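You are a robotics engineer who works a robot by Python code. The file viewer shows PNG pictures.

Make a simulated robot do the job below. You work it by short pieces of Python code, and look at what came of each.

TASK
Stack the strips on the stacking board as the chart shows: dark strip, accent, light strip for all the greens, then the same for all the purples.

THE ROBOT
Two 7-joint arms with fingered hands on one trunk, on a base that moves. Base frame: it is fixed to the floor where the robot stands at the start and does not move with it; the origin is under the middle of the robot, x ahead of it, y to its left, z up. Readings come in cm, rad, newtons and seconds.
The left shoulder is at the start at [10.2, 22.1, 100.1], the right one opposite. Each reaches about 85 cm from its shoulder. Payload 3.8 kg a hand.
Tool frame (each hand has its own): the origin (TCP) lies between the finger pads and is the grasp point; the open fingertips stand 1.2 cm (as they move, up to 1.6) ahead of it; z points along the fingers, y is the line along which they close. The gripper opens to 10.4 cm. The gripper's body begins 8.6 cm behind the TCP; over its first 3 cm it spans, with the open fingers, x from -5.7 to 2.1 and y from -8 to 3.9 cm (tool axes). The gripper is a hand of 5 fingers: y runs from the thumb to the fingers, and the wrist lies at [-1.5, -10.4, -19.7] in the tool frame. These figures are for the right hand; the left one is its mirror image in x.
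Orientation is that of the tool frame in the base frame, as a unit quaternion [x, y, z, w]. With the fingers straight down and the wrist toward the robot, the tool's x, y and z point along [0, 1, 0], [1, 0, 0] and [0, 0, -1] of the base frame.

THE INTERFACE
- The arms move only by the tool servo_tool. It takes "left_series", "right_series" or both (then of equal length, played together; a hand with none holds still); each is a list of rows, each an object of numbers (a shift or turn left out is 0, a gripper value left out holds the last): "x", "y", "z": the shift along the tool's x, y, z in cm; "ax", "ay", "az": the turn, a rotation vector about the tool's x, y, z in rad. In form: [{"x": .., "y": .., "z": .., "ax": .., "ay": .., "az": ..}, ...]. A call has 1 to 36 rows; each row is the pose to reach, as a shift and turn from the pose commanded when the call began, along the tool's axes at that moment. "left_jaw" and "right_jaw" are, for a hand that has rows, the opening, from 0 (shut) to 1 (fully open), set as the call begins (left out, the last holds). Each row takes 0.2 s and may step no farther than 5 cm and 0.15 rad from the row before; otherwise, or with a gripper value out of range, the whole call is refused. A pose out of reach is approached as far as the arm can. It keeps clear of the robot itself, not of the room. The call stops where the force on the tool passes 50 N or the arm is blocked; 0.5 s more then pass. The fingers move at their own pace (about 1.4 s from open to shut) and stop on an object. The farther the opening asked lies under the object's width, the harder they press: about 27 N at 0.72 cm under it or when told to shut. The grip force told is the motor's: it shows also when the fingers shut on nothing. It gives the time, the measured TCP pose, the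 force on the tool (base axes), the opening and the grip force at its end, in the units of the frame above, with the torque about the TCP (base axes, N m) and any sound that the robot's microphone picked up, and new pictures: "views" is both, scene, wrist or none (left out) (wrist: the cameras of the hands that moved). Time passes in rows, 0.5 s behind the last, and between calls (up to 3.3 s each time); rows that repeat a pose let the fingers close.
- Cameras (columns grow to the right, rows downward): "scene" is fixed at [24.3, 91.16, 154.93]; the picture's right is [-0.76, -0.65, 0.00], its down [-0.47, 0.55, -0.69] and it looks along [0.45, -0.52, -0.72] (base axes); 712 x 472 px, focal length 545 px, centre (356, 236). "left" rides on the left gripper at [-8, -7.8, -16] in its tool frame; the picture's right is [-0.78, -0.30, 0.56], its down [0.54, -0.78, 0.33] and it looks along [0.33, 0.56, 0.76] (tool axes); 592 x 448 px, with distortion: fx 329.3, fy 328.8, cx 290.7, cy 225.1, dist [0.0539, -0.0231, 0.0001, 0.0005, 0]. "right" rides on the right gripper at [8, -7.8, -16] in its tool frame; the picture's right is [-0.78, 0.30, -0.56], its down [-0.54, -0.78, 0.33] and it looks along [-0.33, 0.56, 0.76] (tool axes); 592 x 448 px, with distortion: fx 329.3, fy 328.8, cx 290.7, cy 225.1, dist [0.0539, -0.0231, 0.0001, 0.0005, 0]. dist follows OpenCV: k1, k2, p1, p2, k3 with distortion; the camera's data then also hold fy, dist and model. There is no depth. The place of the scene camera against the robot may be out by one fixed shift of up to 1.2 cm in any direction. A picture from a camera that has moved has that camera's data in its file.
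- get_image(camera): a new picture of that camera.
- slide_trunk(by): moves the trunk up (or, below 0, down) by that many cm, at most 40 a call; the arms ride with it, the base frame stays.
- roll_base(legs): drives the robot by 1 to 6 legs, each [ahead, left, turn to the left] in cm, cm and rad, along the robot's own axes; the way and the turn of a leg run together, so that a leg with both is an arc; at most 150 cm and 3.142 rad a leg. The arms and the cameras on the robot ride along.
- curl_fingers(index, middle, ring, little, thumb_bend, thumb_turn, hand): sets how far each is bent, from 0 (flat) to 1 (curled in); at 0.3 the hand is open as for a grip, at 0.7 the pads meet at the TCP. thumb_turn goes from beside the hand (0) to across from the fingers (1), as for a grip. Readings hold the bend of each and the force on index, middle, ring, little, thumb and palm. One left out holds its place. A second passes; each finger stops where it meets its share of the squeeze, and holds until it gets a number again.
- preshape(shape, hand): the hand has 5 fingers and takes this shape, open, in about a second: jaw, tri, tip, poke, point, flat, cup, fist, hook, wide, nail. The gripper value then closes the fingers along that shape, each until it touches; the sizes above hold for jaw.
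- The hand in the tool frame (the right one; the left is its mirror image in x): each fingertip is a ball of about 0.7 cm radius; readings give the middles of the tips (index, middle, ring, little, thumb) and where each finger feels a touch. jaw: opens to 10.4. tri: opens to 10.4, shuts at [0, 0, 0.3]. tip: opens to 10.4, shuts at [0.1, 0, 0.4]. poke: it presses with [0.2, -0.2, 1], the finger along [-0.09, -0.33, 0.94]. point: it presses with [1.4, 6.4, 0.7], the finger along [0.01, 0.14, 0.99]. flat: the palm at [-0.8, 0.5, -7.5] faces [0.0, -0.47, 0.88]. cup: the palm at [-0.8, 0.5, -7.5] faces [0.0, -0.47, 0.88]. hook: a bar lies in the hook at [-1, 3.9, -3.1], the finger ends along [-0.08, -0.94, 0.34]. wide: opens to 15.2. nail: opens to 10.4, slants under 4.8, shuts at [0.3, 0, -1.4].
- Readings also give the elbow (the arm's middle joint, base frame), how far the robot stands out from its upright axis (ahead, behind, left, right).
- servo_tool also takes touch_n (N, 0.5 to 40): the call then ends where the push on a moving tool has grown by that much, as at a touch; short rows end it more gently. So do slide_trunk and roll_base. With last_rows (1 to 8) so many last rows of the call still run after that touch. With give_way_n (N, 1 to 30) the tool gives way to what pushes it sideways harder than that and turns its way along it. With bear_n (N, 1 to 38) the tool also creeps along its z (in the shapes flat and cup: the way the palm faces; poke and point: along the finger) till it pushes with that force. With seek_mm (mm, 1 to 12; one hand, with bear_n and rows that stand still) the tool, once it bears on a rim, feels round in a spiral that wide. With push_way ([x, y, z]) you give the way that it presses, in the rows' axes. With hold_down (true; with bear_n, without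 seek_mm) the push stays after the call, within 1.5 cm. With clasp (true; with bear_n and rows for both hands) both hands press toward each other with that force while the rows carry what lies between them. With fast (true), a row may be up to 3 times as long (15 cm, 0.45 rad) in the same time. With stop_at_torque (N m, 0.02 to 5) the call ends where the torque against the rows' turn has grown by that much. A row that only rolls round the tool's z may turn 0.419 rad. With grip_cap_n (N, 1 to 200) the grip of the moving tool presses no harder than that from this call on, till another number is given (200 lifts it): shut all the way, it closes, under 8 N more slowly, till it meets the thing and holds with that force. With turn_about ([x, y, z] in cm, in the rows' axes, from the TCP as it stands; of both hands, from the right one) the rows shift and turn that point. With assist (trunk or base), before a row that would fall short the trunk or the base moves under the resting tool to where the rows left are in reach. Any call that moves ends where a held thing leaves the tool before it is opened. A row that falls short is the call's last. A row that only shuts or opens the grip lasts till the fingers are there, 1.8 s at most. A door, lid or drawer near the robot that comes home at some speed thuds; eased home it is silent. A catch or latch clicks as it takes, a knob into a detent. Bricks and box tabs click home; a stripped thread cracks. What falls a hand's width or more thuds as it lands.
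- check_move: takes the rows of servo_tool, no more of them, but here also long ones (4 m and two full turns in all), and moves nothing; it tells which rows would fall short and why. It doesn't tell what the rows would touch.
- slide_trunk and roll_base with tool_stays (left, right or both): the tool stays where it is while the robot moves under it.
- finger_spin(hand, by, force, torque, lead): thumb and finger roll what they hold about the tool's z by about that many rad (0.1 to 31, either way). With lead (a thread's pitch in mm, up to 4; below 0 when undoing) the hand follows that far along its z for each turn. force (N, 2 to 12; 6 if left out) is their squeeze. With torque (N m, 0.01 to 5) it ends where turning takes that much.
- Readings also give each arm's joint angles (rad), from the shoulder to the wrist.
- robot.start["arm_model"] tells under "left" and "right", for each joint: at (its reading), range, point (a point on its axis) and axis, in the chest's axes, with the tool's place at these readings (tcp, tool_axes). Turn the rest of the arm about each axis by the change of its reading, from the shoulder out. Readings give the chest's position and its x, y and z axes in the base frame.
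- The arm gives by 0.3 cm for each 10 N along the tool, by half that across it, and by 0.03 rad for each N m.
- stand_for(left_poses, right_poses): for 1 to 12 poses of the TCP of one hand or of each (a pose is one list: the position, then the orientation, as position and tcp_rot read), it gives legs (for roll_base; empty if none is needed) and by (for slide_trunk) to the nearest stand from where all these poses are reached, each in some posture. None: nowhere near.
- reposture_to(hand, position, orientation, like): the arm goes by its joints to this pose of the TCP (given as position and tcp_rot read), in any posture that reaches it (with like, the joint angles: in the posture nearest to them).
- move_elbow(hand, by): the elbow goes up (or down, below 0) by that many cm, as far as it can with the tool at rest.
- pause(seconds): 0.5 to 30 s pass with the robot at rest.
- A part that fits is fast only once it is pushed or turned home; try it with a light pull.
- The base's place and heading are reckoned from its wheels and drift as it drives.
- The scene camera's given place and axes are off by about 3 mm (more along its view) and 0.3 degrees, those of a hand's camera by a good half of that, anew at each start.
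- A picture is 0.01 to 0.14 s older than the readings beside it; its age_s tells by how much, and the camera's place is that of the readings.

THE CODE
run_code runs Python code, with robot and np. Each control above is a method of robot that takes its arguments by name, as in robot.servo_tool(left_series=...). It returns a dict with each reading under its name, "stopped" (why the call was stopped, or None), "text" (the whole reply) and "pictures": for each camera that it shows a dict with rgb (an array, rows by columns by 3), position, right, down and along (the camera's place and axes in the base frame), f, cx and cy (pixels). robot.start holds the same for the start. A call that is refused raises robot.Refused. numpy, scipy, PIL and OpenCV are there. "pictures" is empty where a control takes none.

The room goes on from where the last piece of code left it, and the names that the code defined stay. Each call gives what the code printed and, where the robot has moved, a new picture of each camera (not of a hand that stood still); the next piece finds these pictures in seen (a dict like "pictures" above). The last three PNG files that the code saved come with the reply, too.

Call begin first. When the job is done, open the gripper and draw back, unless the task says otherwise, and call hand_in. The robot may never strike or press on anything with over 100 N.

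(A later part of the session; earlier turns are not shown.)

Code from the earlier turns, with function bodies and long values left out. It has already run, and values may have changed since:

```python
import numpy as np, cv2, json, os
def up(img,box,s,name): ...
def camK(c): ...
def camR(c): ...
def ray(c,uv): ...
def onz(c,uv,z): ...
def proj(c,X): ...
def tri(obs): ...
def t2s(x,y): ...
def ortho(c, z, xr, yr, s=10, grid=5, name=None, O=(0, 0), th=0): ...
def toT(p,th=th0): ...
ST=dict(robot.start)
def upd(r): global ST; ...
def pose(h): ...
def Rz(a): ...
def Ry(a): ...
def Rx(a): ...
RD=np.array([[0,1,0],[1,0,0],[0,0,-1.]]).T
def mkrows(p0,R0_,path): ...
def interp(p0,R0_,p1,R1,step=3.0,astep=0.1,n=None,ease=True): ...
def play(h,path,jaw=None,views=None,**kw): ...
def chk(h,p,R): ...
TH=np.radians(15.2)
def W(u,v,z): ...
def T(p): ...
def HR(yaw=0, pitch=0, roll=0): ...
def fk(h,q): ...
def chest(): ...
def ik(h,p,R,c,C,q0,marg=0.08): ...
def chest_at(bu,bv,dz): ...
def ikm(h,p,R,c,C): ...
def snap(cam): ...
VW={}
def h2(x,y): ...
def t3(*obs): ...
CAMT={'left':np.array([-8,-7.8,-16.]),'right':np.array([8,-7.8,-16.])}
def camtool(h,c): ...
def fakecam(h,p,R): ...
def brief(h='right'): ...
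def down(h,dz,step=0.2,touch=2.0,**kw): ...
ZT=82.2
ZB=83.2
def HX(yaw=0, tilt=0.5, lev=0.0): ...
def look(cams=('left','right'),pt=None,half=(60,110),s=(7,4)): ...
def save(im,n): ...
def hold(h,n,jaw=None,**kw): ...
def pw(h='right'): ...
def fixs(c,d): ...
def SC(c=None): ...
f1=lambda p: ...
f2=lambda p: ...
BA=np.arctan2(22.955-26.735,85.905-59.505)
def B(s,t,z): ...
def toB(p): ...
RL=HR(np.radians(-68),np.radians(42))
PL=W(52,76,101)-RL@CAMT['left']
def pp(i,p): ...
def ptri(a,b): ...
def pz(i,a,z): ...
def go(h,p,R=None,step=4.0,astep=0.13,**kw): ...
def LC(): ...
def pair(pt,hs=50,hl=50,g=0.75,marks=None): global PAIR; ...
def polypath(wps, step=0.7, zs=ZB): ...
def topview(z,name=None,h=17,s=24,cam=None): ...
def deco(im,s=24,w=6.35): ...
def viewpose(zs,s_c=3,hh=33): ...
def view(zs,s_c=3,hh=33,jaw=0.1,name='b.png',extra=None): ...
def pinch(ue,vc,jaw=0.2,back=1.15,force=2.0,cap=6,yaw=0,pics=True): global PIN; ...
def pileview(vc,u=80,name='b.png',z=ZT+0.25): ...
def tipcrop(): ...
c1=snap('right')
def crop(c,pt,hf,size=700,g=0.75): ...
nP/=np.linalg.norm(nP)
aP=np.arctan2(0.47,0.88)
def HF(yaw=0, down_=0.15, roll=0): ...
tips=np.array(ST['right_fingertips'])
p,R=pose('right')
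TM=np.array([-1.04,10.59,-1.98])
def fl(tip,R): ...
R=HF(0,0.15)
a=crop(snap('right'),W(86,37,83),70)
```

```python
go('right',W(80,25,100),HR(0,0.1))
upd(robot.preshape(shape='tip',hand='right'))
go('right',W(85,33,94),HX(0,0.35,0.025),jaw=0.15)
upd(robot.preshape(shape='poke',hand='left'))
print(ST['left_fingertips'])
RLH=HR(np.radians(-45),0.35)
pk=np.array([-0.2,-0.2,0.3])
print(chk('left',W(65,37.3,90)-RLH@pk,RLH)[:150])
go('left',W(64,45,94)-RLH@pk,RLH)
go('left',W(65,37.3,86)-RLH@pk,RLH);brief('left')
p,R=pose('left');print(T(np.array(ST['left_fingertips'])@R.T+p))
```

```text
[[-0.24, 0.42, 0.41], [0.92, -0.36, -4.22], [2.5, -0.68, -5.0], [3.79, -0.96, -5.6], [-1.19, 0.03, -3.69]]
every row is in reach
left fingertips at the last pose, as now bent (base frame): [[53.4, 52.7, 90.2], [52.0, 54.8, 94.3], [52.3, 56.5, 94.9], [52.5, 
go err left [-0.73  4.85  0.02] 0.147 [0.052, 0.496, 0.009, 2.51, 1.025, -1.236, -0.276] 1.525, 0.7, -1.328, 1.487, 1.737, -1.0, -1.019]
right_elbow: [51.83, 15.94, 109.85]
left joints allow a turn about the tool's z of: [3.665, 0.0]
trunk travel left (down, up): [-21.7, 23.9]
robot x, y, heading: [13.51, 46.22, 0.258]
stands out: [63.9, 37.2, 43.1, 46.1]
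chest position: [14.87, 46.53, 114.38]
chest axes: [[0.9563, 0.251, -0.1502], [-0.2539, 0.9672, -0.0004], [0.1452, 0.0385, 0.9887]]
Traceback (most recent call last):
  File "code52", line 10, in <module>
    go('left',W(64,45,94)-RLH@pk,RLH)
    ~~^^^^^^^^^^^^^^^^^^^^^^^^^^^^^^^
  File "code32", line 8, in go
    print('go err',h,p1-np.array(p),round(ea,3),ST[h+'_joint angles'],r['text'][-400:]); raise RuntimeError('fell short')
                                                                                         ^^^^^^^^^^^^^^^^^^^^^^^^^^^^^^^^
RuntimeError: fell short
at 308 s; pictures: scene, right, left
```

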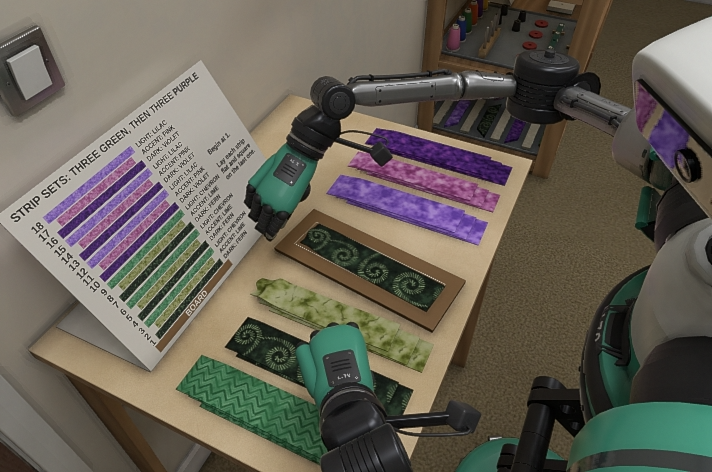

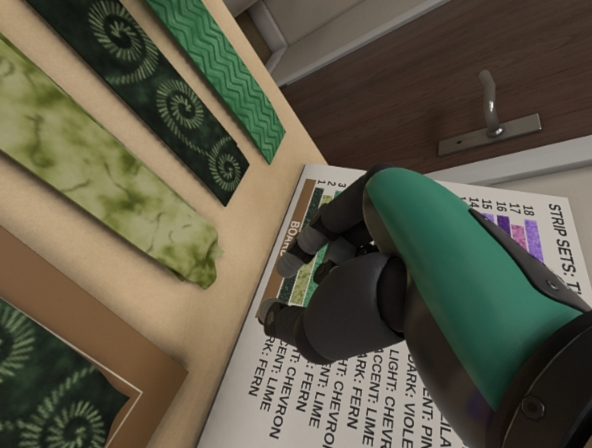

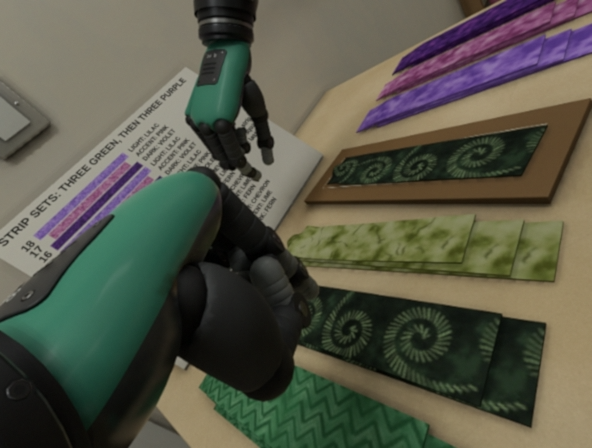

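```python
pk=np.array([-0.24,0.42,0.41])
print(chk('left',W(66,37.3,88)-RLH@pk,RLH)[:100])
go('left',W(66,37.3,88)-RLH@pk,RLH)
go('left',W(66,37.3,85)-RLH@pk,RLH)
down('left',2.0,0.15,2.0);brief('left')
hold('left',4,bear_n=4,push_way=pw('left'),hold_down=True);brief('left')
R=HX(0,0.35,0.025)
go('right',W(83,37.0,88),R,jaw=0.15);go('right',W(83,37.0,85.2),R)
down('right',2.0,0.15,1.5);brief()
p0,R0_=pose('right')
play('right',interp(p0,R0_,W(89.3,37.0,p0[2]-0.6),R0_,n=18,ease=False),bear_n=2.0,push_way=pw());brief();brief('left')
go('right',pose('right')[0]+[0,0,4],step=2)
go('right',W(86,36,91),R)
save(np.hstack([crop(snap('right'),W(86,37,83),60,600),crop(snap('left'),W(86,37,83),45,600)]),'c.png')
```

```text
every row is in reach
left fingertips at the last pose, as now bent (base frame): [[53.5, 53.4, 87.9
STOPPED: stopped in row 14 (left hand): the force on the tool changed by as much as was asked; the commanded pose now lies on the row's line, as far along as the tool got
left pos [65.96 37.79 83.48] F [-1.0, 0.3, 1.8] w 0.0 gf 0.0 ff [0.0, 0.1, 0.1, 0.0, 0.0, 0.1] tips [-0.19, 0.18, 0.37] [-0.62, -0.35, -4.19] t 314.2
left pos [65.9  37.77 83.65] F [-0.1, 1.2, 3.9] w 0.0 gf 0.0 ff [0.0, 0.0, 0.1, 0.1, 0.0, 0.1] tips [-0.19, 0.18, 0.37] [-0.62, -0.35, -4.19] t 315.1
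STOPPED: stopped in row 14 (right hand): the force on the tool changed by as much as was asked; the commanded pose now lies on the row's line, as far along as the tool got
right pos [82.89 37.14 83.69] F [-0.5, 0.6, 1.8] w 1.53 gf 0.1 ff [0.0, 0.1, 0.0, 0.1, 0.0, 0.0] tips [0.03, 1.4, 0.42] [0.07, -1.63, 0.23] t 320.3
right pos [89.12 36.89 83.37] F [-2.9, -0.9, 3.8] w 0.8 gf 0.4 ff [0.1, 0.0, 0.0, 0.0, 0.0, 0.0] tips [0.04, 1.17, 0.41] [0.21, -0.8, 0.19] t 324.5
left pos [66.17 37.86 83.4 ] F [2.7, -0.7, 4.0] w 0.0 gf 0.1 ff [0.0, 0.0, 0.0, 0.0, 0.0, 0.1] tips [-0.27, -0.19, 0.19] [-0.62, -0.35, -4.19] t 324.5
at 327 s; pictures: scene, right, left, c.png
```

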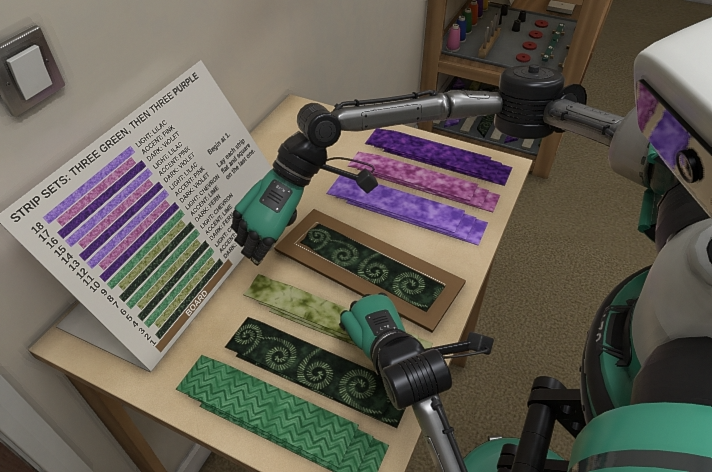

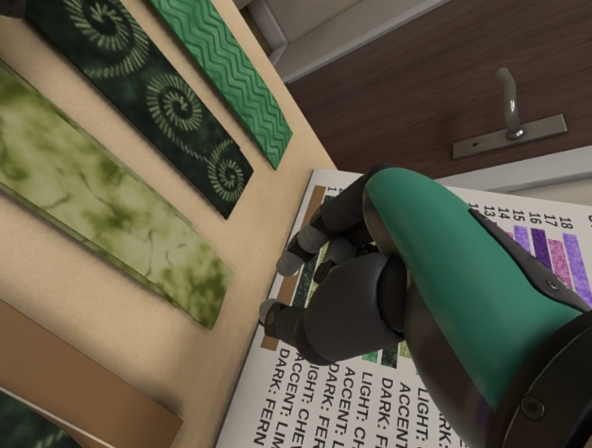

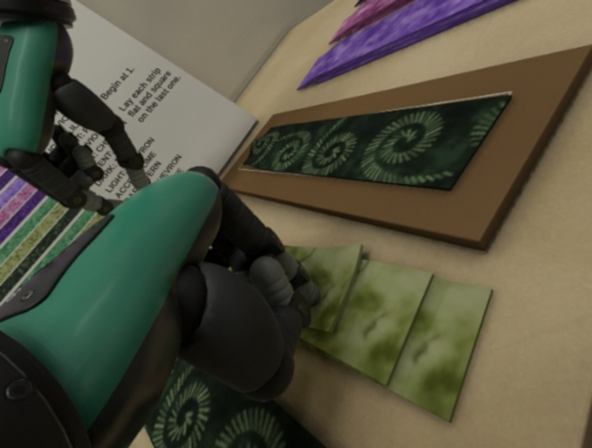

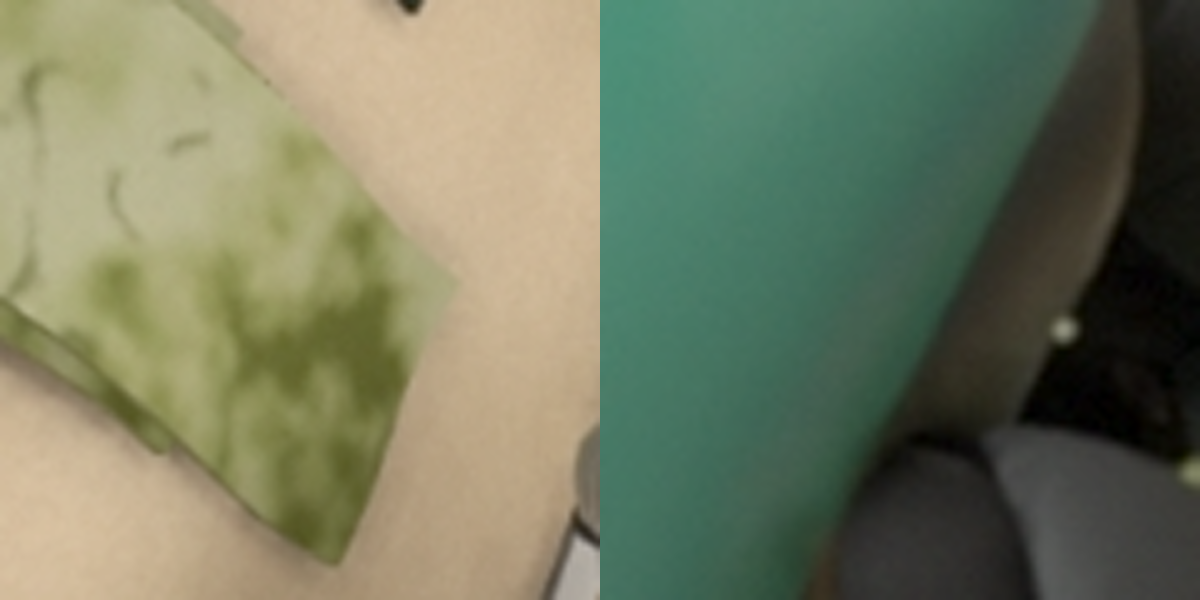

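```python
go('left',pose('left')[0]+[0,0,5],step=1.5)
Rm=HR(np.radians(-60),0.45)
for pt,R_ in [(W(69,50,92),Rm),(PL,RL)]:
    print(chk('left',pt,R_)[:60]);go('left',pt,R_)
upd(robot.preshape(shape='fist',hand='left'))
im=pileview(37.0,name=None)
im2=ortho(SC(),ZT+0.8,(54,92),(30,44),15,grid=2,th=TH)
im2=cv2.resize(im2,(int(im2.shape[1]*im.shape[0]/im2.shape[0]),im.shape[0]))
save(np.hstack([im,im2]),'b.png')
```

```text
every row is in reach
left fingertips at the last pose, as n
every row is in reach
left fingertips at the last pose, as n
at 334 s; pictures: scene, right, left, b.png
```

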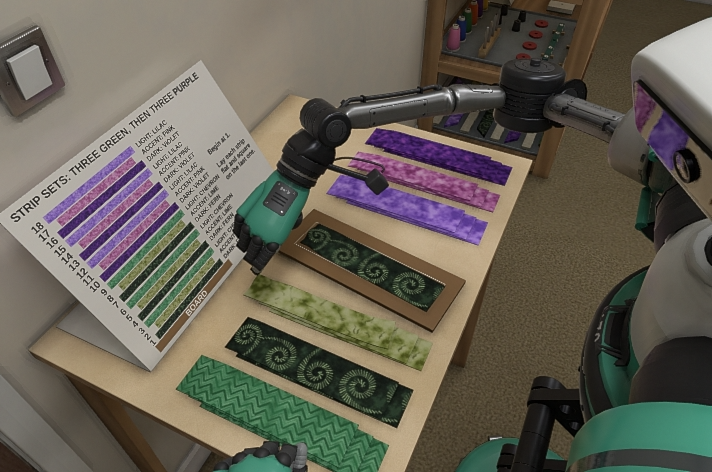

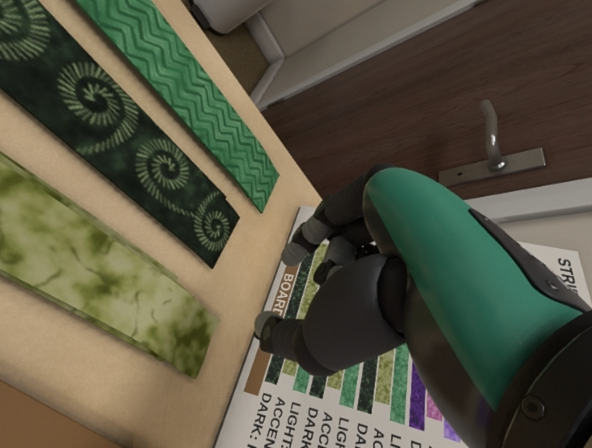

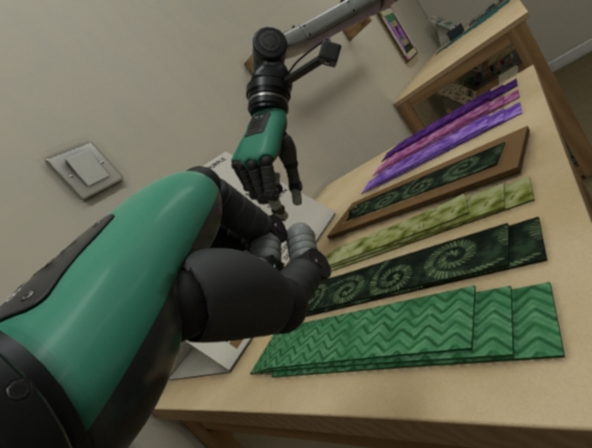

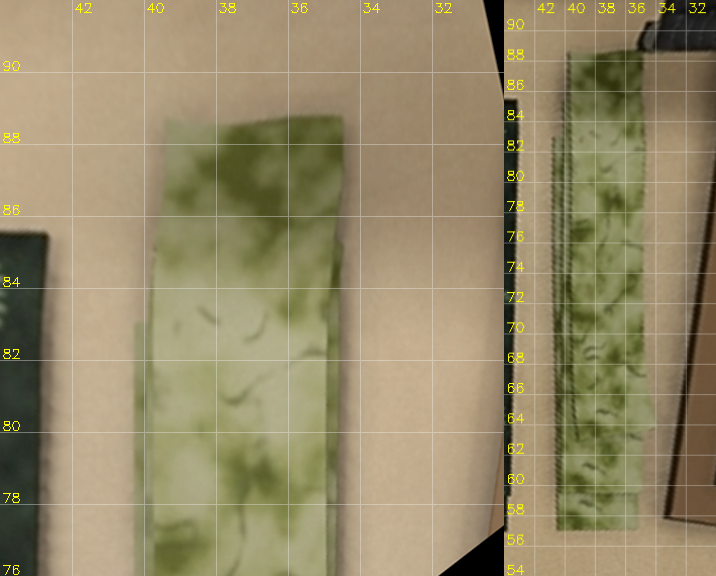

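```python
def tipview(hf=70,size=520):
    c=snap('right');im=c['rgb'][290-hf:290+hf,255-hf:255+hf]
    return cv2.resize((255*(im/255.)**0.7).astype(np.uint8),(size,size),interpolation=cv2.INTER_CUBIC)
R=HX(0,0.35,0.025)
go('right',W(87.1,36.95,88),R,jaw=0.26);go('right',W(87.1,36.95,84.5),R,step=2);brief()
down('right',1.7,0.12,1.5);brief()
hold('right',3,bear_n=2.0,push_way=pw());brief();ims=[tipview()]
hold('right',4,jaw=0.11,bear_n=2.0,push_way=pw(),grip_cap_n=6);brief();ims.append(tipview())
hold('right',4,jaw=0.02,bear_n=2.0,push_way=pw());brief();ims.append(tipview())
save(np.hstack(ims),'a.png')
```

```text
right pos [87.23 36.98 84.64] F [-0.2, -0.3, -0.2] w 2.69 gf 0.1 ff [0.0, 0.1, 0.1, 0.0, 0.0, 0.0] tips [0.05, 1.95, 0.29] [0.0, -2.24, 0.26] t 335.9
STOPPED: stopped in row 14 (right hand): the force on the tool changed by as much as was asked; the commanded pose now lies on the row's line, as far along as the tool got
right pos [87.18 37.02 83.31] F [0.3, -0.2, 0.4] w 2.7 gf 0.0 ff [0.0, 0.0, 0.0, 0.0, 0.0, 0.1] tips [0.05, 1.95, 0.29] [0.0, -2.24, 0.26] t 339.2
right pos [87.18 37.   83.27] F [-0.3, 0.0, 2.7] w 2.7 gf 0.1 ff [0.1, 0.0, 0.0, 0.0, 0.1, 0.0] tips [0.05, 1.95, 0.29] [0.06, -2.08, 0.3] t 340.0
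right pos [87.18 36.97 83.22] F [0.1, 0.3, 2.3] w 1.47 gf 6.4 ff [0.0, 0.0, 0.0, 0.1, 0.0, 0.1] tips [0.14, 0.8, 0.2] [-0.04, -0.94, 0.11] t 341.3
right pos [87.17 36.97 83.23] F [-0.9, -0.7, 2.7] w 1.47 gf 6.1 ff [0.0, 0.0, 0.0, 0.0, 0.0, 0.0] tips [0.14, 0.8, 0.2] [-0.04, -0.94, 0.11] t 342.3
at 342 s; pictures: scene, right, a.png
```

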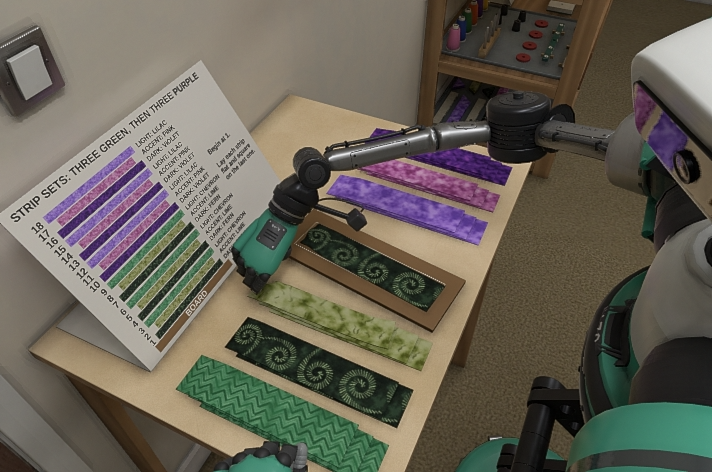

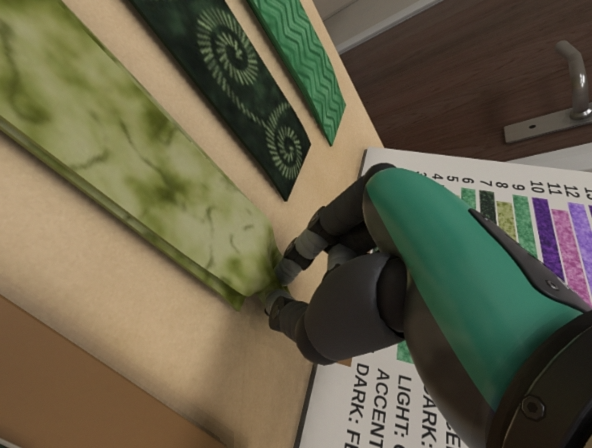

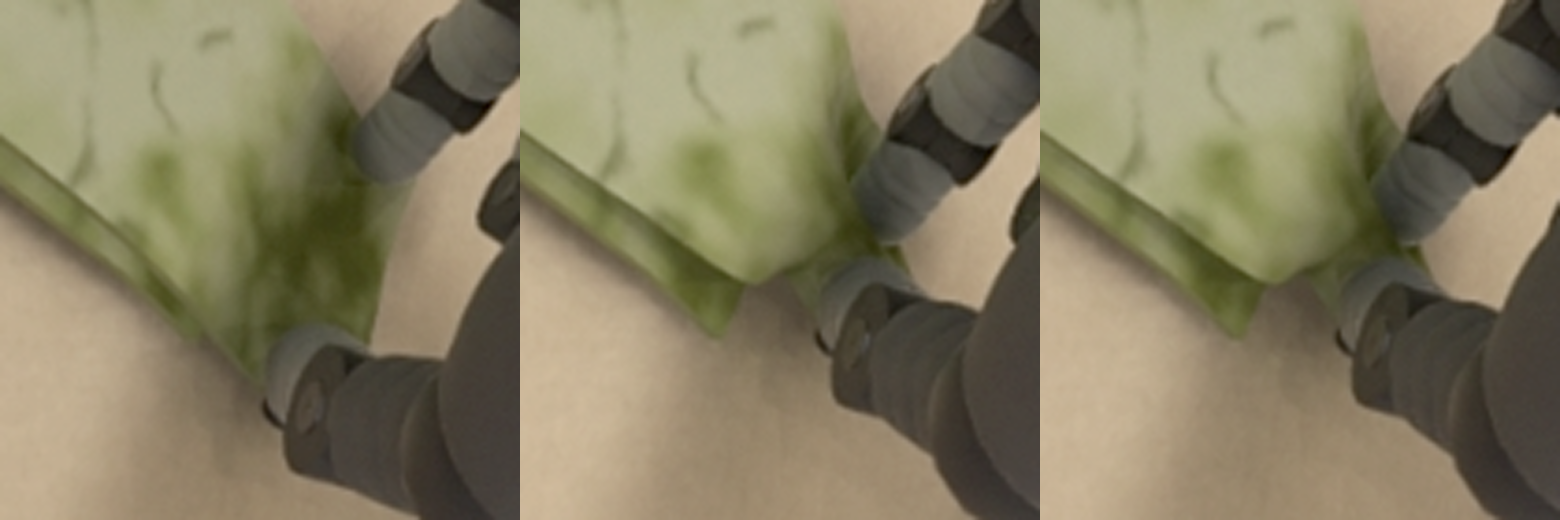

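```python
p0=T(pose('right')[0])
go('right',W(p0[0]-0.4,p0[1],p0[2]+1.2),R,step=0.4);brief();ims=[tipview()]
go('right',W(p0[0]-2.0,p0[1],p0[2]+4.5),R,step=1.0);brief();ims.append(tipview())
ims.append(crop(LC(),pose('right')[0],35,520))
save(np.hstack(ims),'a.png')
```

```text
right pos [86.69 36.83 84.45] F [1.0, -0.3, -0.1] w 1.46 gf 6.3 ff [0.0, 0.0, 0.0, 0.0, 0.0, 0.0] tips [0.19, 0.7, 0.19] [-0.04, -0.94, 0.11] t 343.6
right pos [85.19 36.98 87.66] F [-0.8, 0.0, 0.3] w 1.46 gf 5.5 ff [0.1, 0.1, 0.0, 0.0, 0.1, 0.0] tips [0.19, 0.7, 0.19] [0.0, -0.94, 0.06] t 345.6
at 346 s; pictures: scene, right, a.png
```

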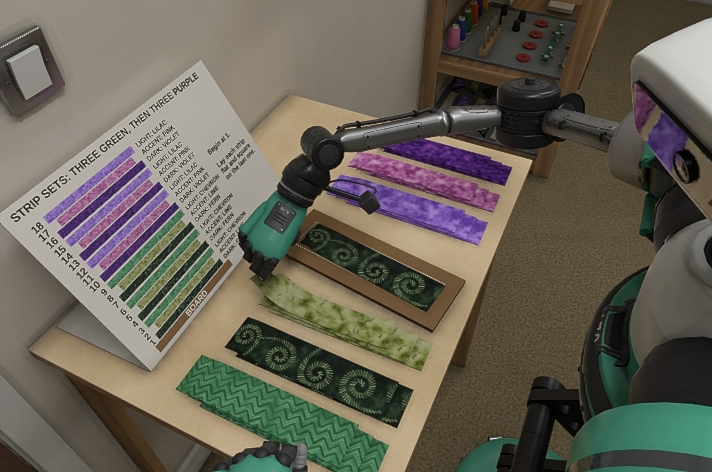

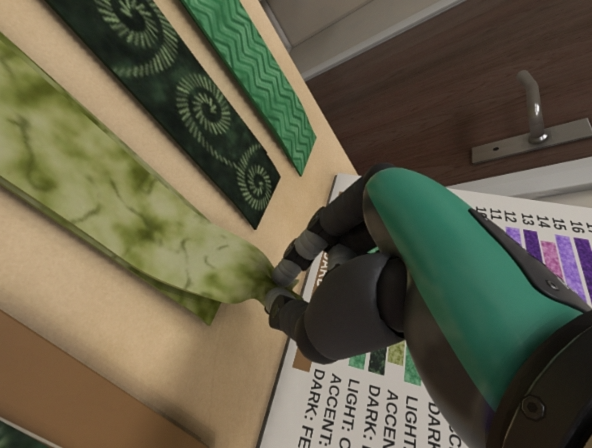

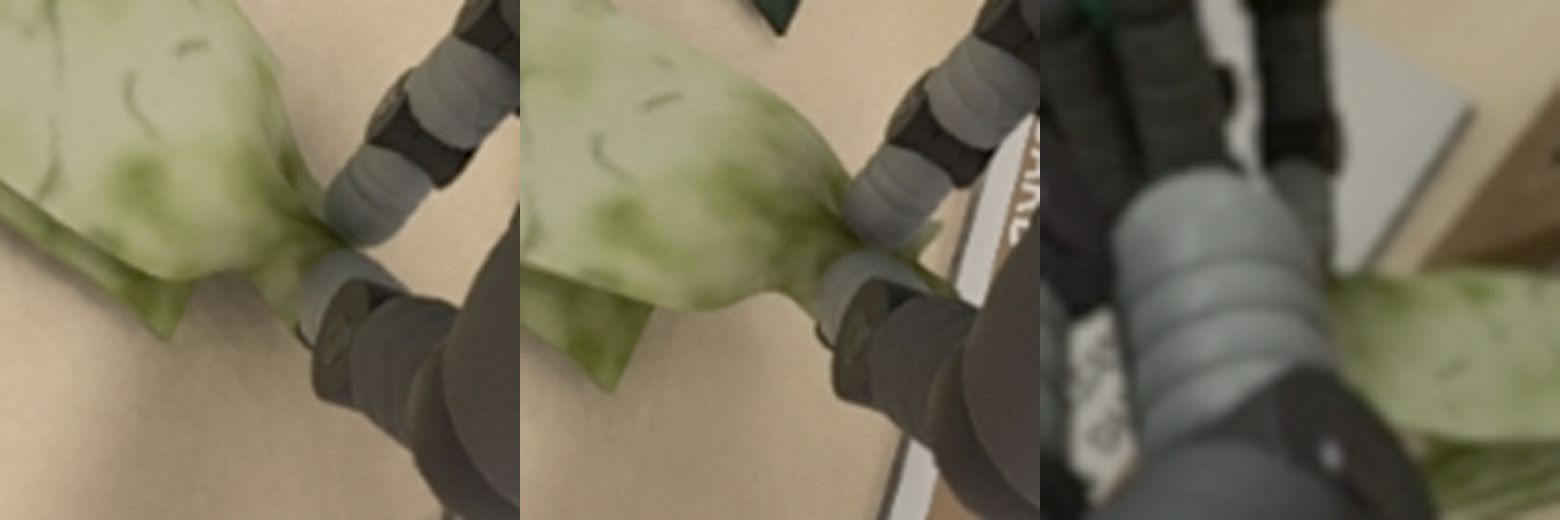

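```python
def peel(u0,v0,top=28,yaw=0):
    p0,R0_=pose('right');path=[]
    R=HX(yaw,0.45,0.025)
    for ds,h,st in [(-5.5,10,1.5),(-10,15,1.8),(-14.5,19.5,1.8),(-18,22.2,1.5),(-20.5,24.2,1.0),(-21.5,26,0.7),(-21.5,top,0.9)]:
        p1=W(u0+ds,v0,ZT+0.4+h);path+=interp(p0,R0_,p1,R,st,0.05,ease=False);p0,R0_=p1,R
    return play('right',path)
def hang(zs,yaw=25,s=2.2,t=1.0,h=26.5,wait=1.5):
    RH=HX(BA+np.radians(yaw),0.45,0.025)
    p=pose('right')[0]
    if p[2]<zs+h-0.3: go('right',np.r_[p[:2],zs+h],step=1.0)
    go('right',B(s,t,zs+h),RH,step=1.6,astep=0.07)
    upd(robot.pause(seconds=wait))
    return hangpic(zs)
def hangpic(zs,name='a.png'):
    global PAIR
    cs=[SC(),LC(),snap('right')];ims=[];PAIR=[];pt=B(1,0,zs+2);size=600
    for c,hf in zip(cs,(37.5,37.5,75)):
        uv=proj(c,pt)[0].astype(int);H_,W_=c['rgb'].shape[:2];n=int(2*hf)
        x0=int(np.clip(uv[0]-hf,0,W_-n));y0=int(np.clip(uv[1]-hf,0,H_-n));k=size/n
        im=(255*(c['rgb'][y0:y0+n,x0:x0+n]/255.)**0.7).astype(np.uint8)
        im=cv2.resize(im,(size,size),interpolation=cv2.INTER_CUBIC)
        for m in proj(c,[B(0,3.2,zs),B(0,-3.2,zs)]):
            cv2.circle(im,(int((m[0]-x0+0.5)*k),int((m[1]-y0+0.5)*k)),4,(255,0,0),-1)
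        ims.append(im);PAIR.append((c,x0,y0,k))
    save(np.hstack(ims),name);print('TCP',toB(pose('right')[0]))
def pp(i,p):
    c,x0,y0,k=PAIR[i];return c,(x0+(p[0]-600*i)/k-0.5,y0+p[1]/k-0.5)
def ptri(*ps):
    X,e=tri([pp(i,p) for i,p in enumerate(ps) if p is not None]);return toB(X),np.array(e).ravel()
def edge(Lp,Rp):
    A,e1=ptri(*Lp);C_,e2=ptri(*Rp);m=(A+C_)/2;tw=np.degrees(np.arctan2(A[0]-C_[0],A[1]-C_[1]))
    print('L',A,e1,'R',C_,e2);print('mid',m,'twist',round(tw,1),'width',round(np.linalg.norm(A-C_),2),'rel',m-toB(pose('right')[0]))
    return m,tw
LOFF=np.array([1.5,0.8])
peel(87.15,36.97);brief()
hang(ZB+0.4)
```

```text
right pos [ 65.75  36.92 110.7 ] F [-0.6, 1.2, 0.3] w 1.46 gf 6.3 ff [0.1, 0.0, 0.0, 0.1, 0.0, 0.0] tips [0.19, 0.7, 0.19] [0.0, -0.94, 0.06] t 351.2
TCP [  2.2    1.26 110.04]
at 356 s; pictures: scene, right, a.png
```

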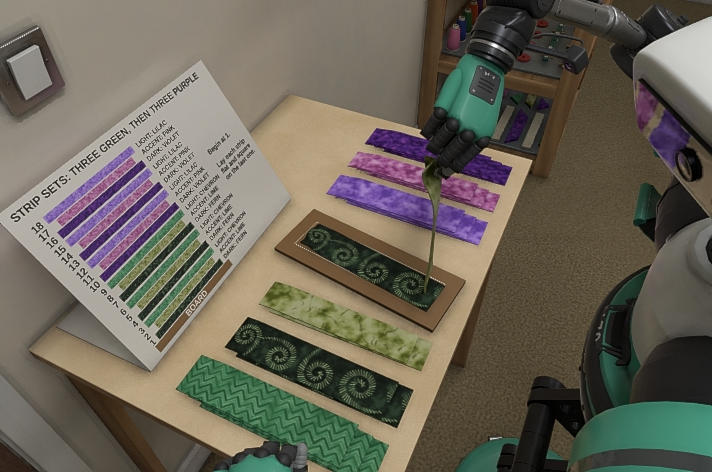

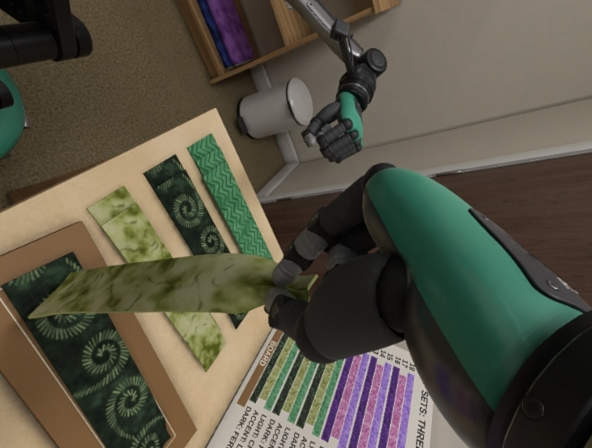

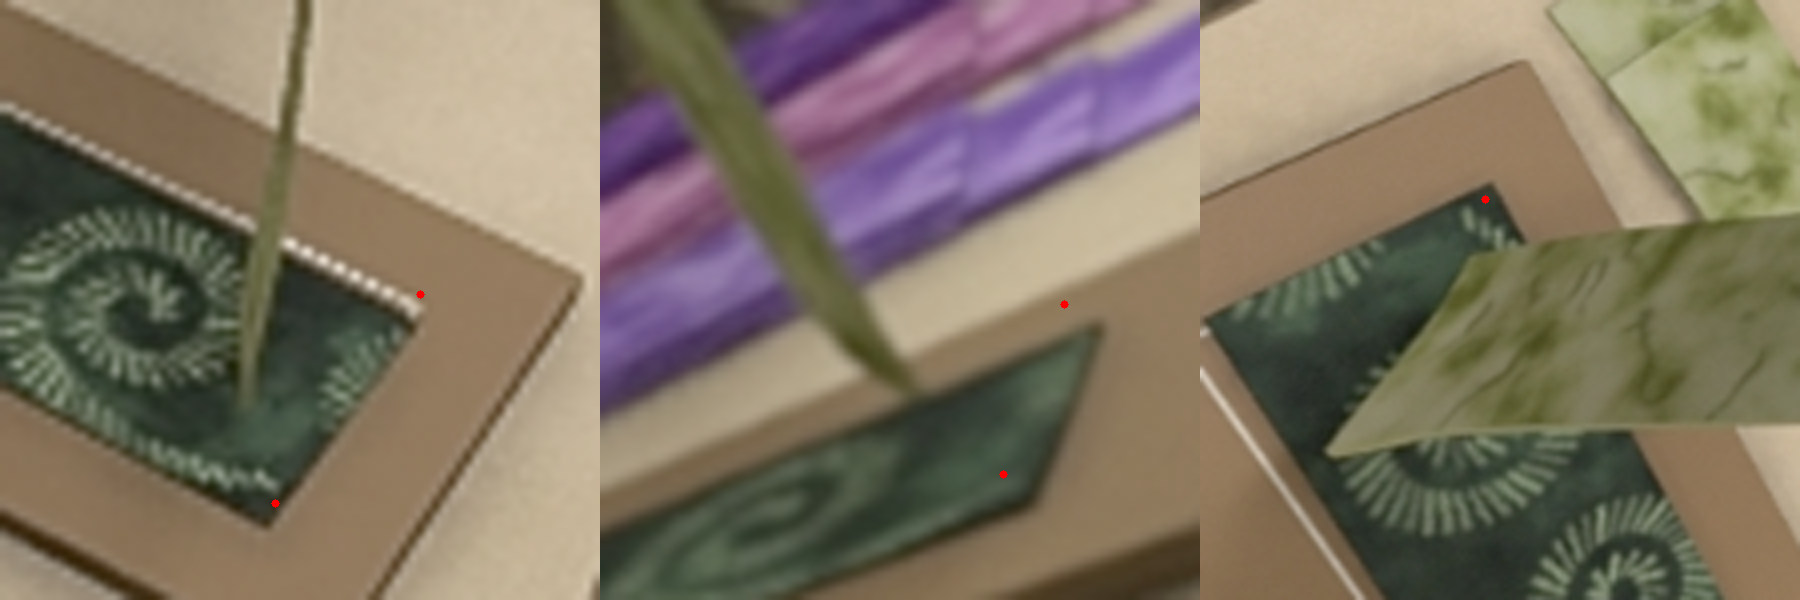

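```python
LOFF=np.array([3.8,1.3])
hang(ZB+0.4,yaw=-3,s=1.2,t=0.0,h=26.0,wait=2)
```

```text
TCP [  1.16  -0.14 109.7 ]
at 362 s; pictures: scene, right, a.png
```

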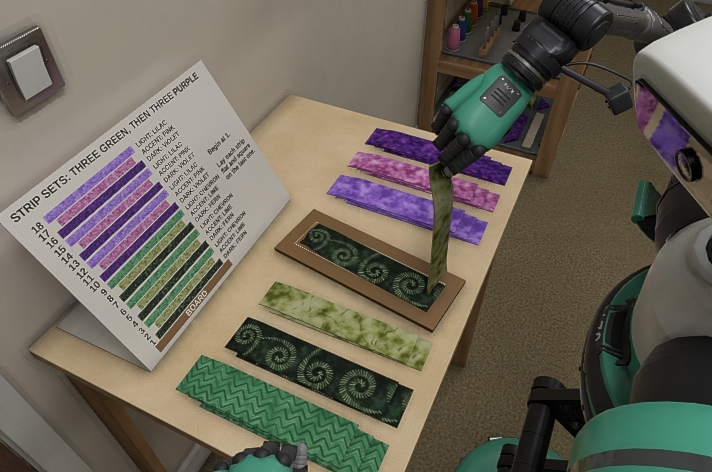

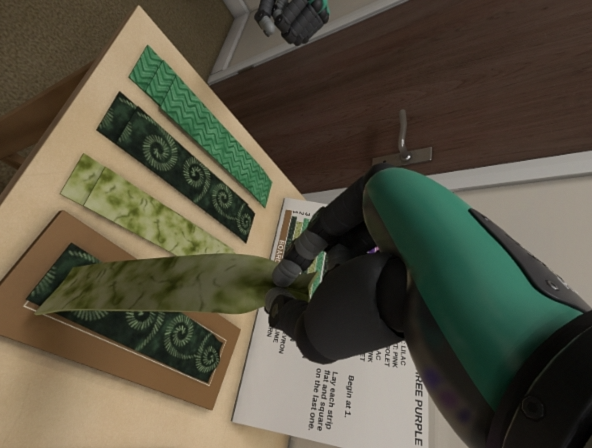

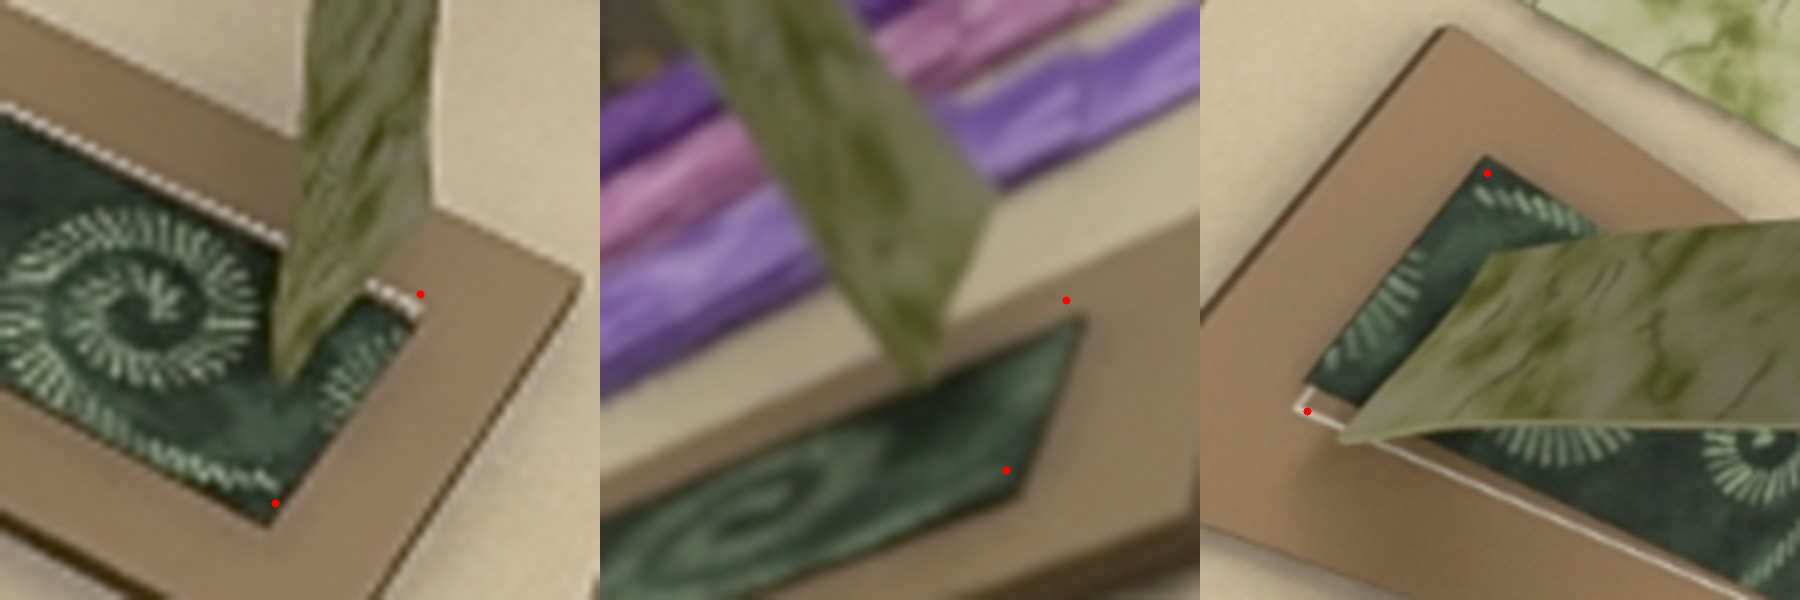

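```python
m,tw=edge([(278,390),(922,390),(1488,255)],[(433,212),(997,205),(1340,442)])
```

```text
L [ 0.95  1.33 84.64] [ 0.5 -0.2  1.1  0.3  2.1  0.3] R [ 0.26 -3.74 85.53] [-0.1  0.2  0.4 -0.3  0.5  0.4]
mid [ 0.61 -1.2  85.09] twist 7.8 width 5.19 rel [ -0.56  -1.06 -24.61]
at 362 s; pictures: none, as the robot has not moved
```

```python
def lay1(zs,rel,yaw,s0=0.1,t0=0.1,tf=0.1):
    # rel: lower edge minus TCP (board axes)
    global LAY
    H=-rel[2]+0.15;sh=s0-rel[0];th_=t0-rel[1];o=-rel[0]
    LAY=dict(zs=zs,H=H,s0=s0,th=th_,yaw=yaw,tf=tf,o=o)
    go('right',B(sh,th_,zs+H+1.0),HX(BA+np.radians(yaw),0.45,0.025),step=0.35,astep=0.025)
    play('right',polypath([(sh,th_,H-0.1,yaw,0.45)],0.25,zs))
    tt=lambda f:th_+(tf-th_)*f
    play('right',polypath([(sh+1.0,th_,H-0.6,yaw,0.45),(s0+o*0.7+2.7,th_,H-1.5,yaw,0.45),(s0+o*0.4+5.5,tt(0.1),H-3.1,yaw*0.95,0.45),(s0+o*0.2+8.9,tt(0.25),H-5.4,yaw*0.8,0.45)],0.6,zs))
    hangpic(zs)
lay1(ZB+0.35,[-0.5,-1.1,-24.6],3,s0=0.1,t0=0.15)
```

```text
TCP [  8.97   0.97 103.01]
at 370 s; pictures: scene, right, a.png
```

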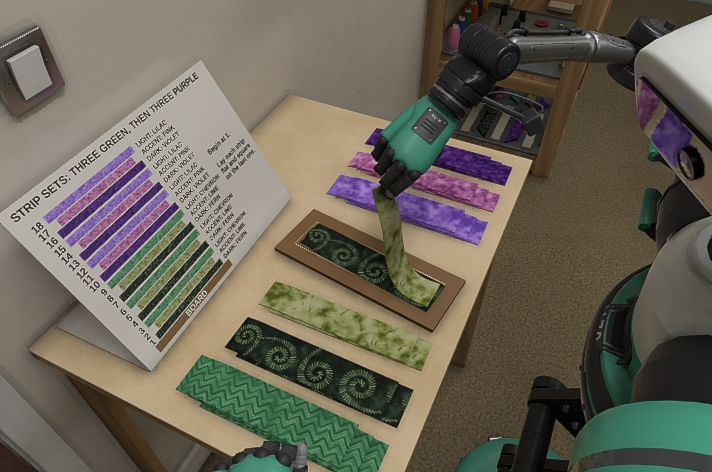

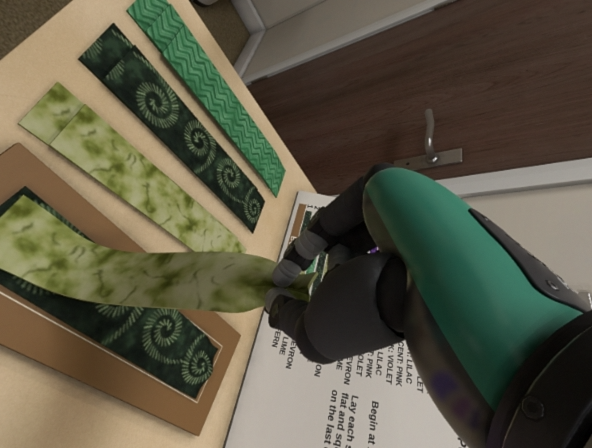

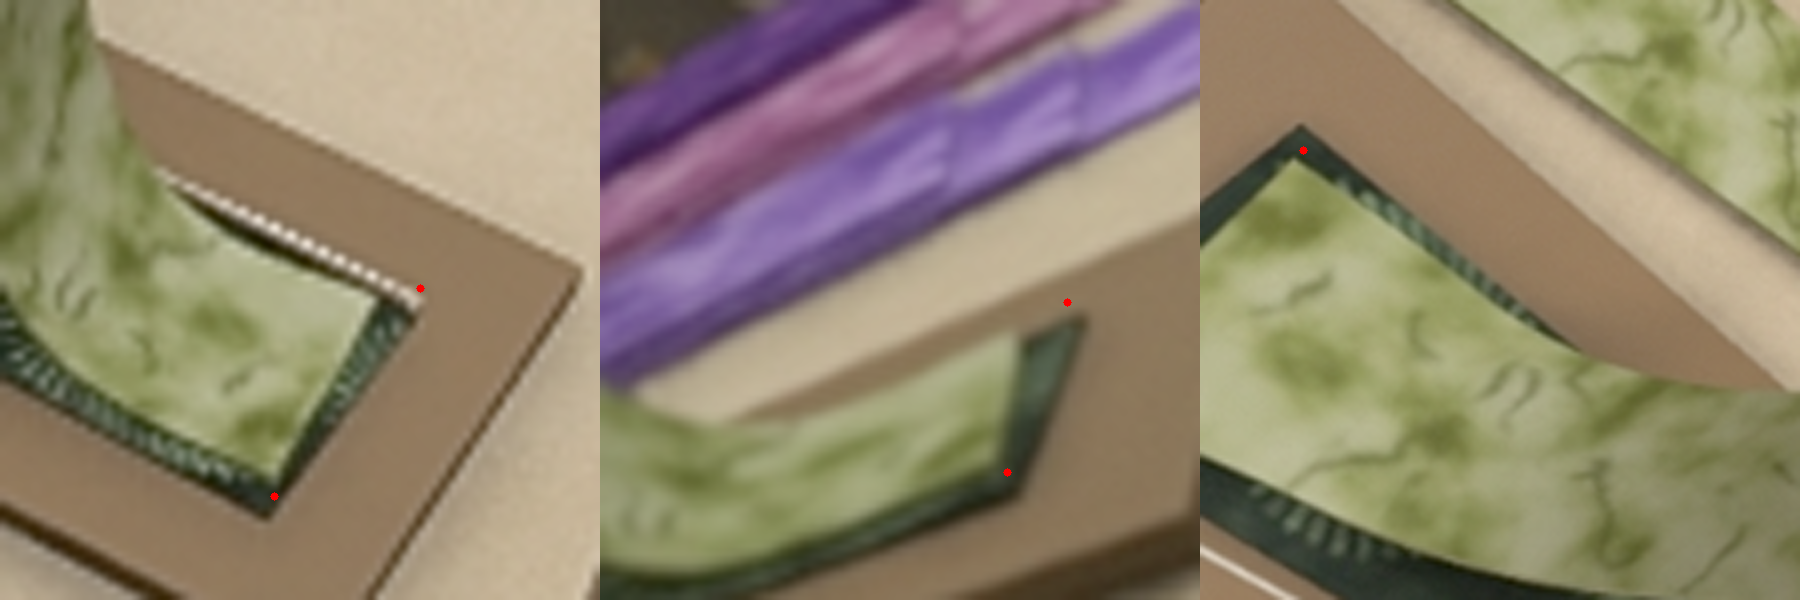

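```python
def lay2(sf,hf=1.7,tf=None,name='a.png'):
    zs,H,s0,th_,yaw=[LAY[k] for k in ('zs','H','s0','th','yaw')]
    if tf is None: tf=LAY['tf']
    t_now=toB(pose('right')[0])[1]
    tt=lambda f:t_now+(tf-t_now)*f
    play('right',polypath([(sf-10.7,tt(0.3),15,yaw*0.6,0.45),(sf-6.2,tt(0.6),10.2,yaw*0.4,0.42),(sf-2.8,tt(0.85),6,yaw*0.15,0.38)],0.9,zs)+[])
    play('right',polypath([(sf-0.9,tf,3.2,0,0.35),(sf,tf,hf,0,0.35)],0.5,zs))
    print('TCP',toB(pose('right')[0]))
    s_=SC();im=deco(topview(zs+0.3,cam=s_))
    l=crop(LC(),B(13,0,zs+1),95,840);r_=crop(snap('right'),B(23,0,zs),140,420)
    r2=crop(s_,B(24,0,zs),30,420)
    save(np.hstack([im,l,np.vstack([r_,r2])]),name)
lay2(24.8)
```

```text
TCP [24.79 -0.02 85.13]
at 377 s; pictures: scene, right, a.png
```

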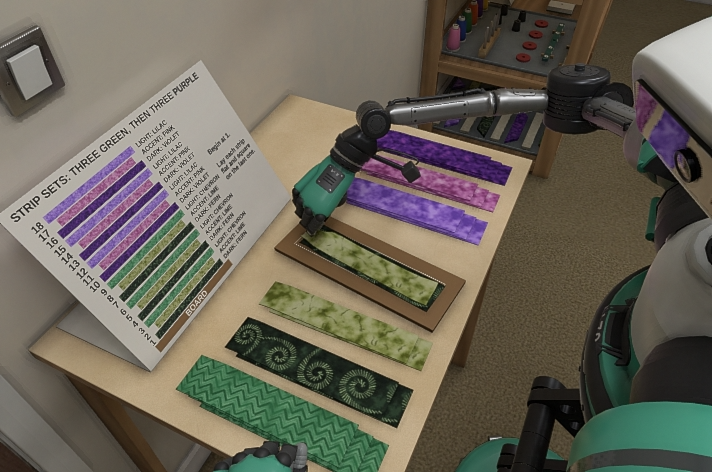

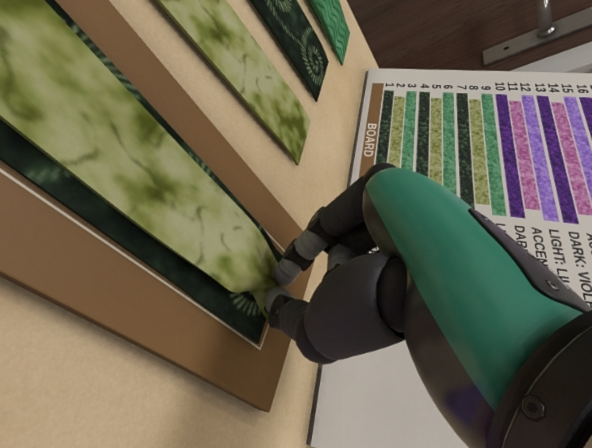

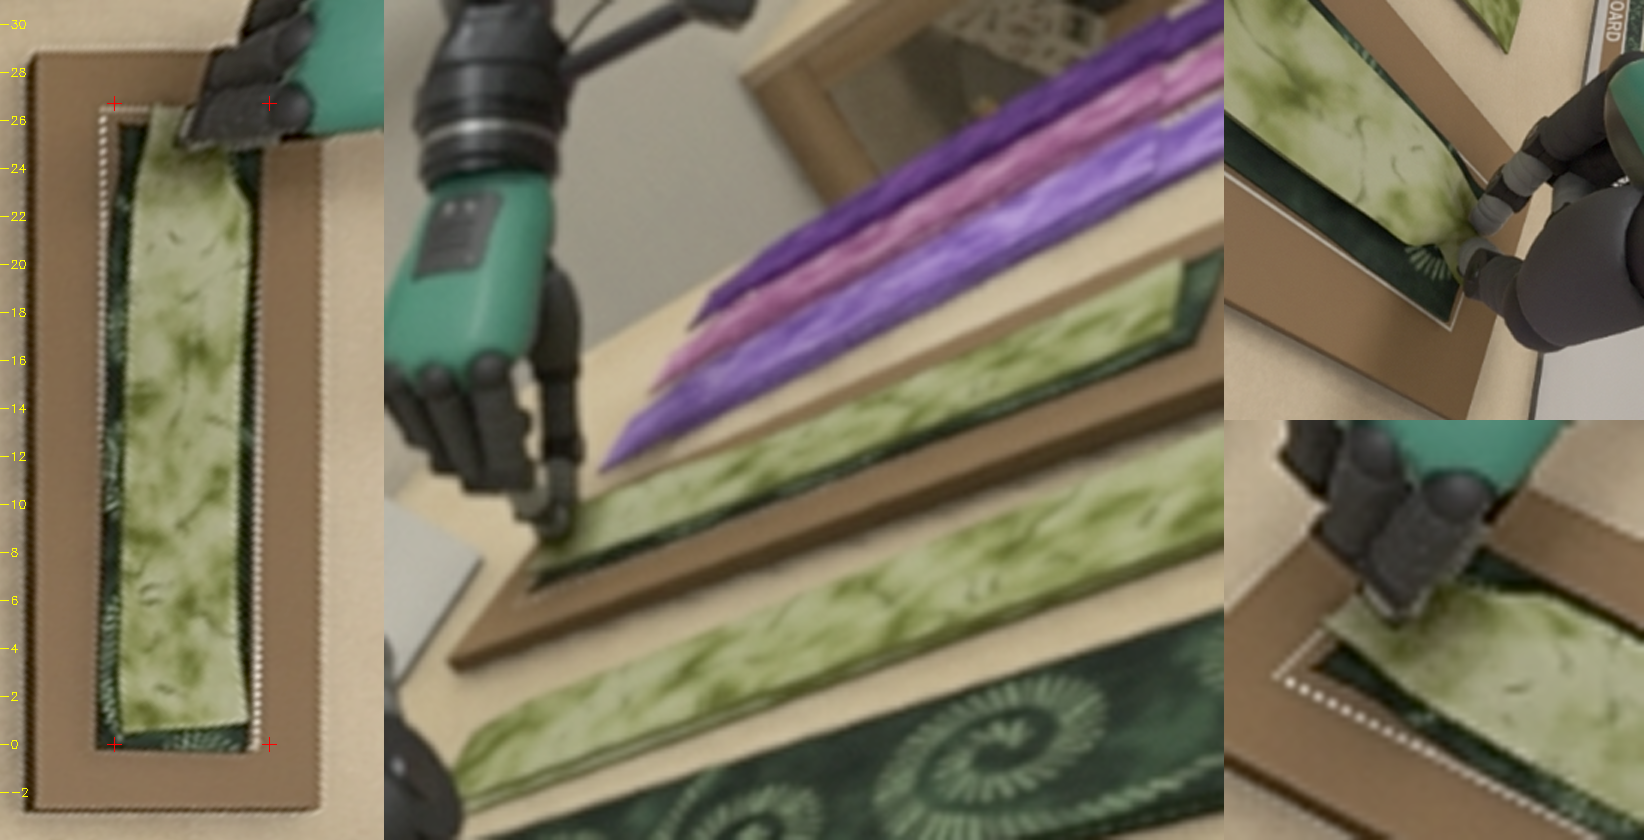

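```python
def release(zs,jaw=0.36,name='b.png'):
    hold('right',5,jaw=jaw)
    p,R=pose('right')
    go('right',p+[0,0,4.5],R,step=1.2)
    a=crop(snap('right'),B(24,0,zs),90,420)
    im=view(zs+0.3,name=None)
    l=crop(LC(),B(13,0,zs+1),95,840);r2=crop(SC(),B(24,0,zs),30,420)
    save(np.hstack([im,l,np.vstack([a,r2])]),name)
release(ZB+0.35)
```

```text
at 384 s; pictures: scene, right, b.png
```

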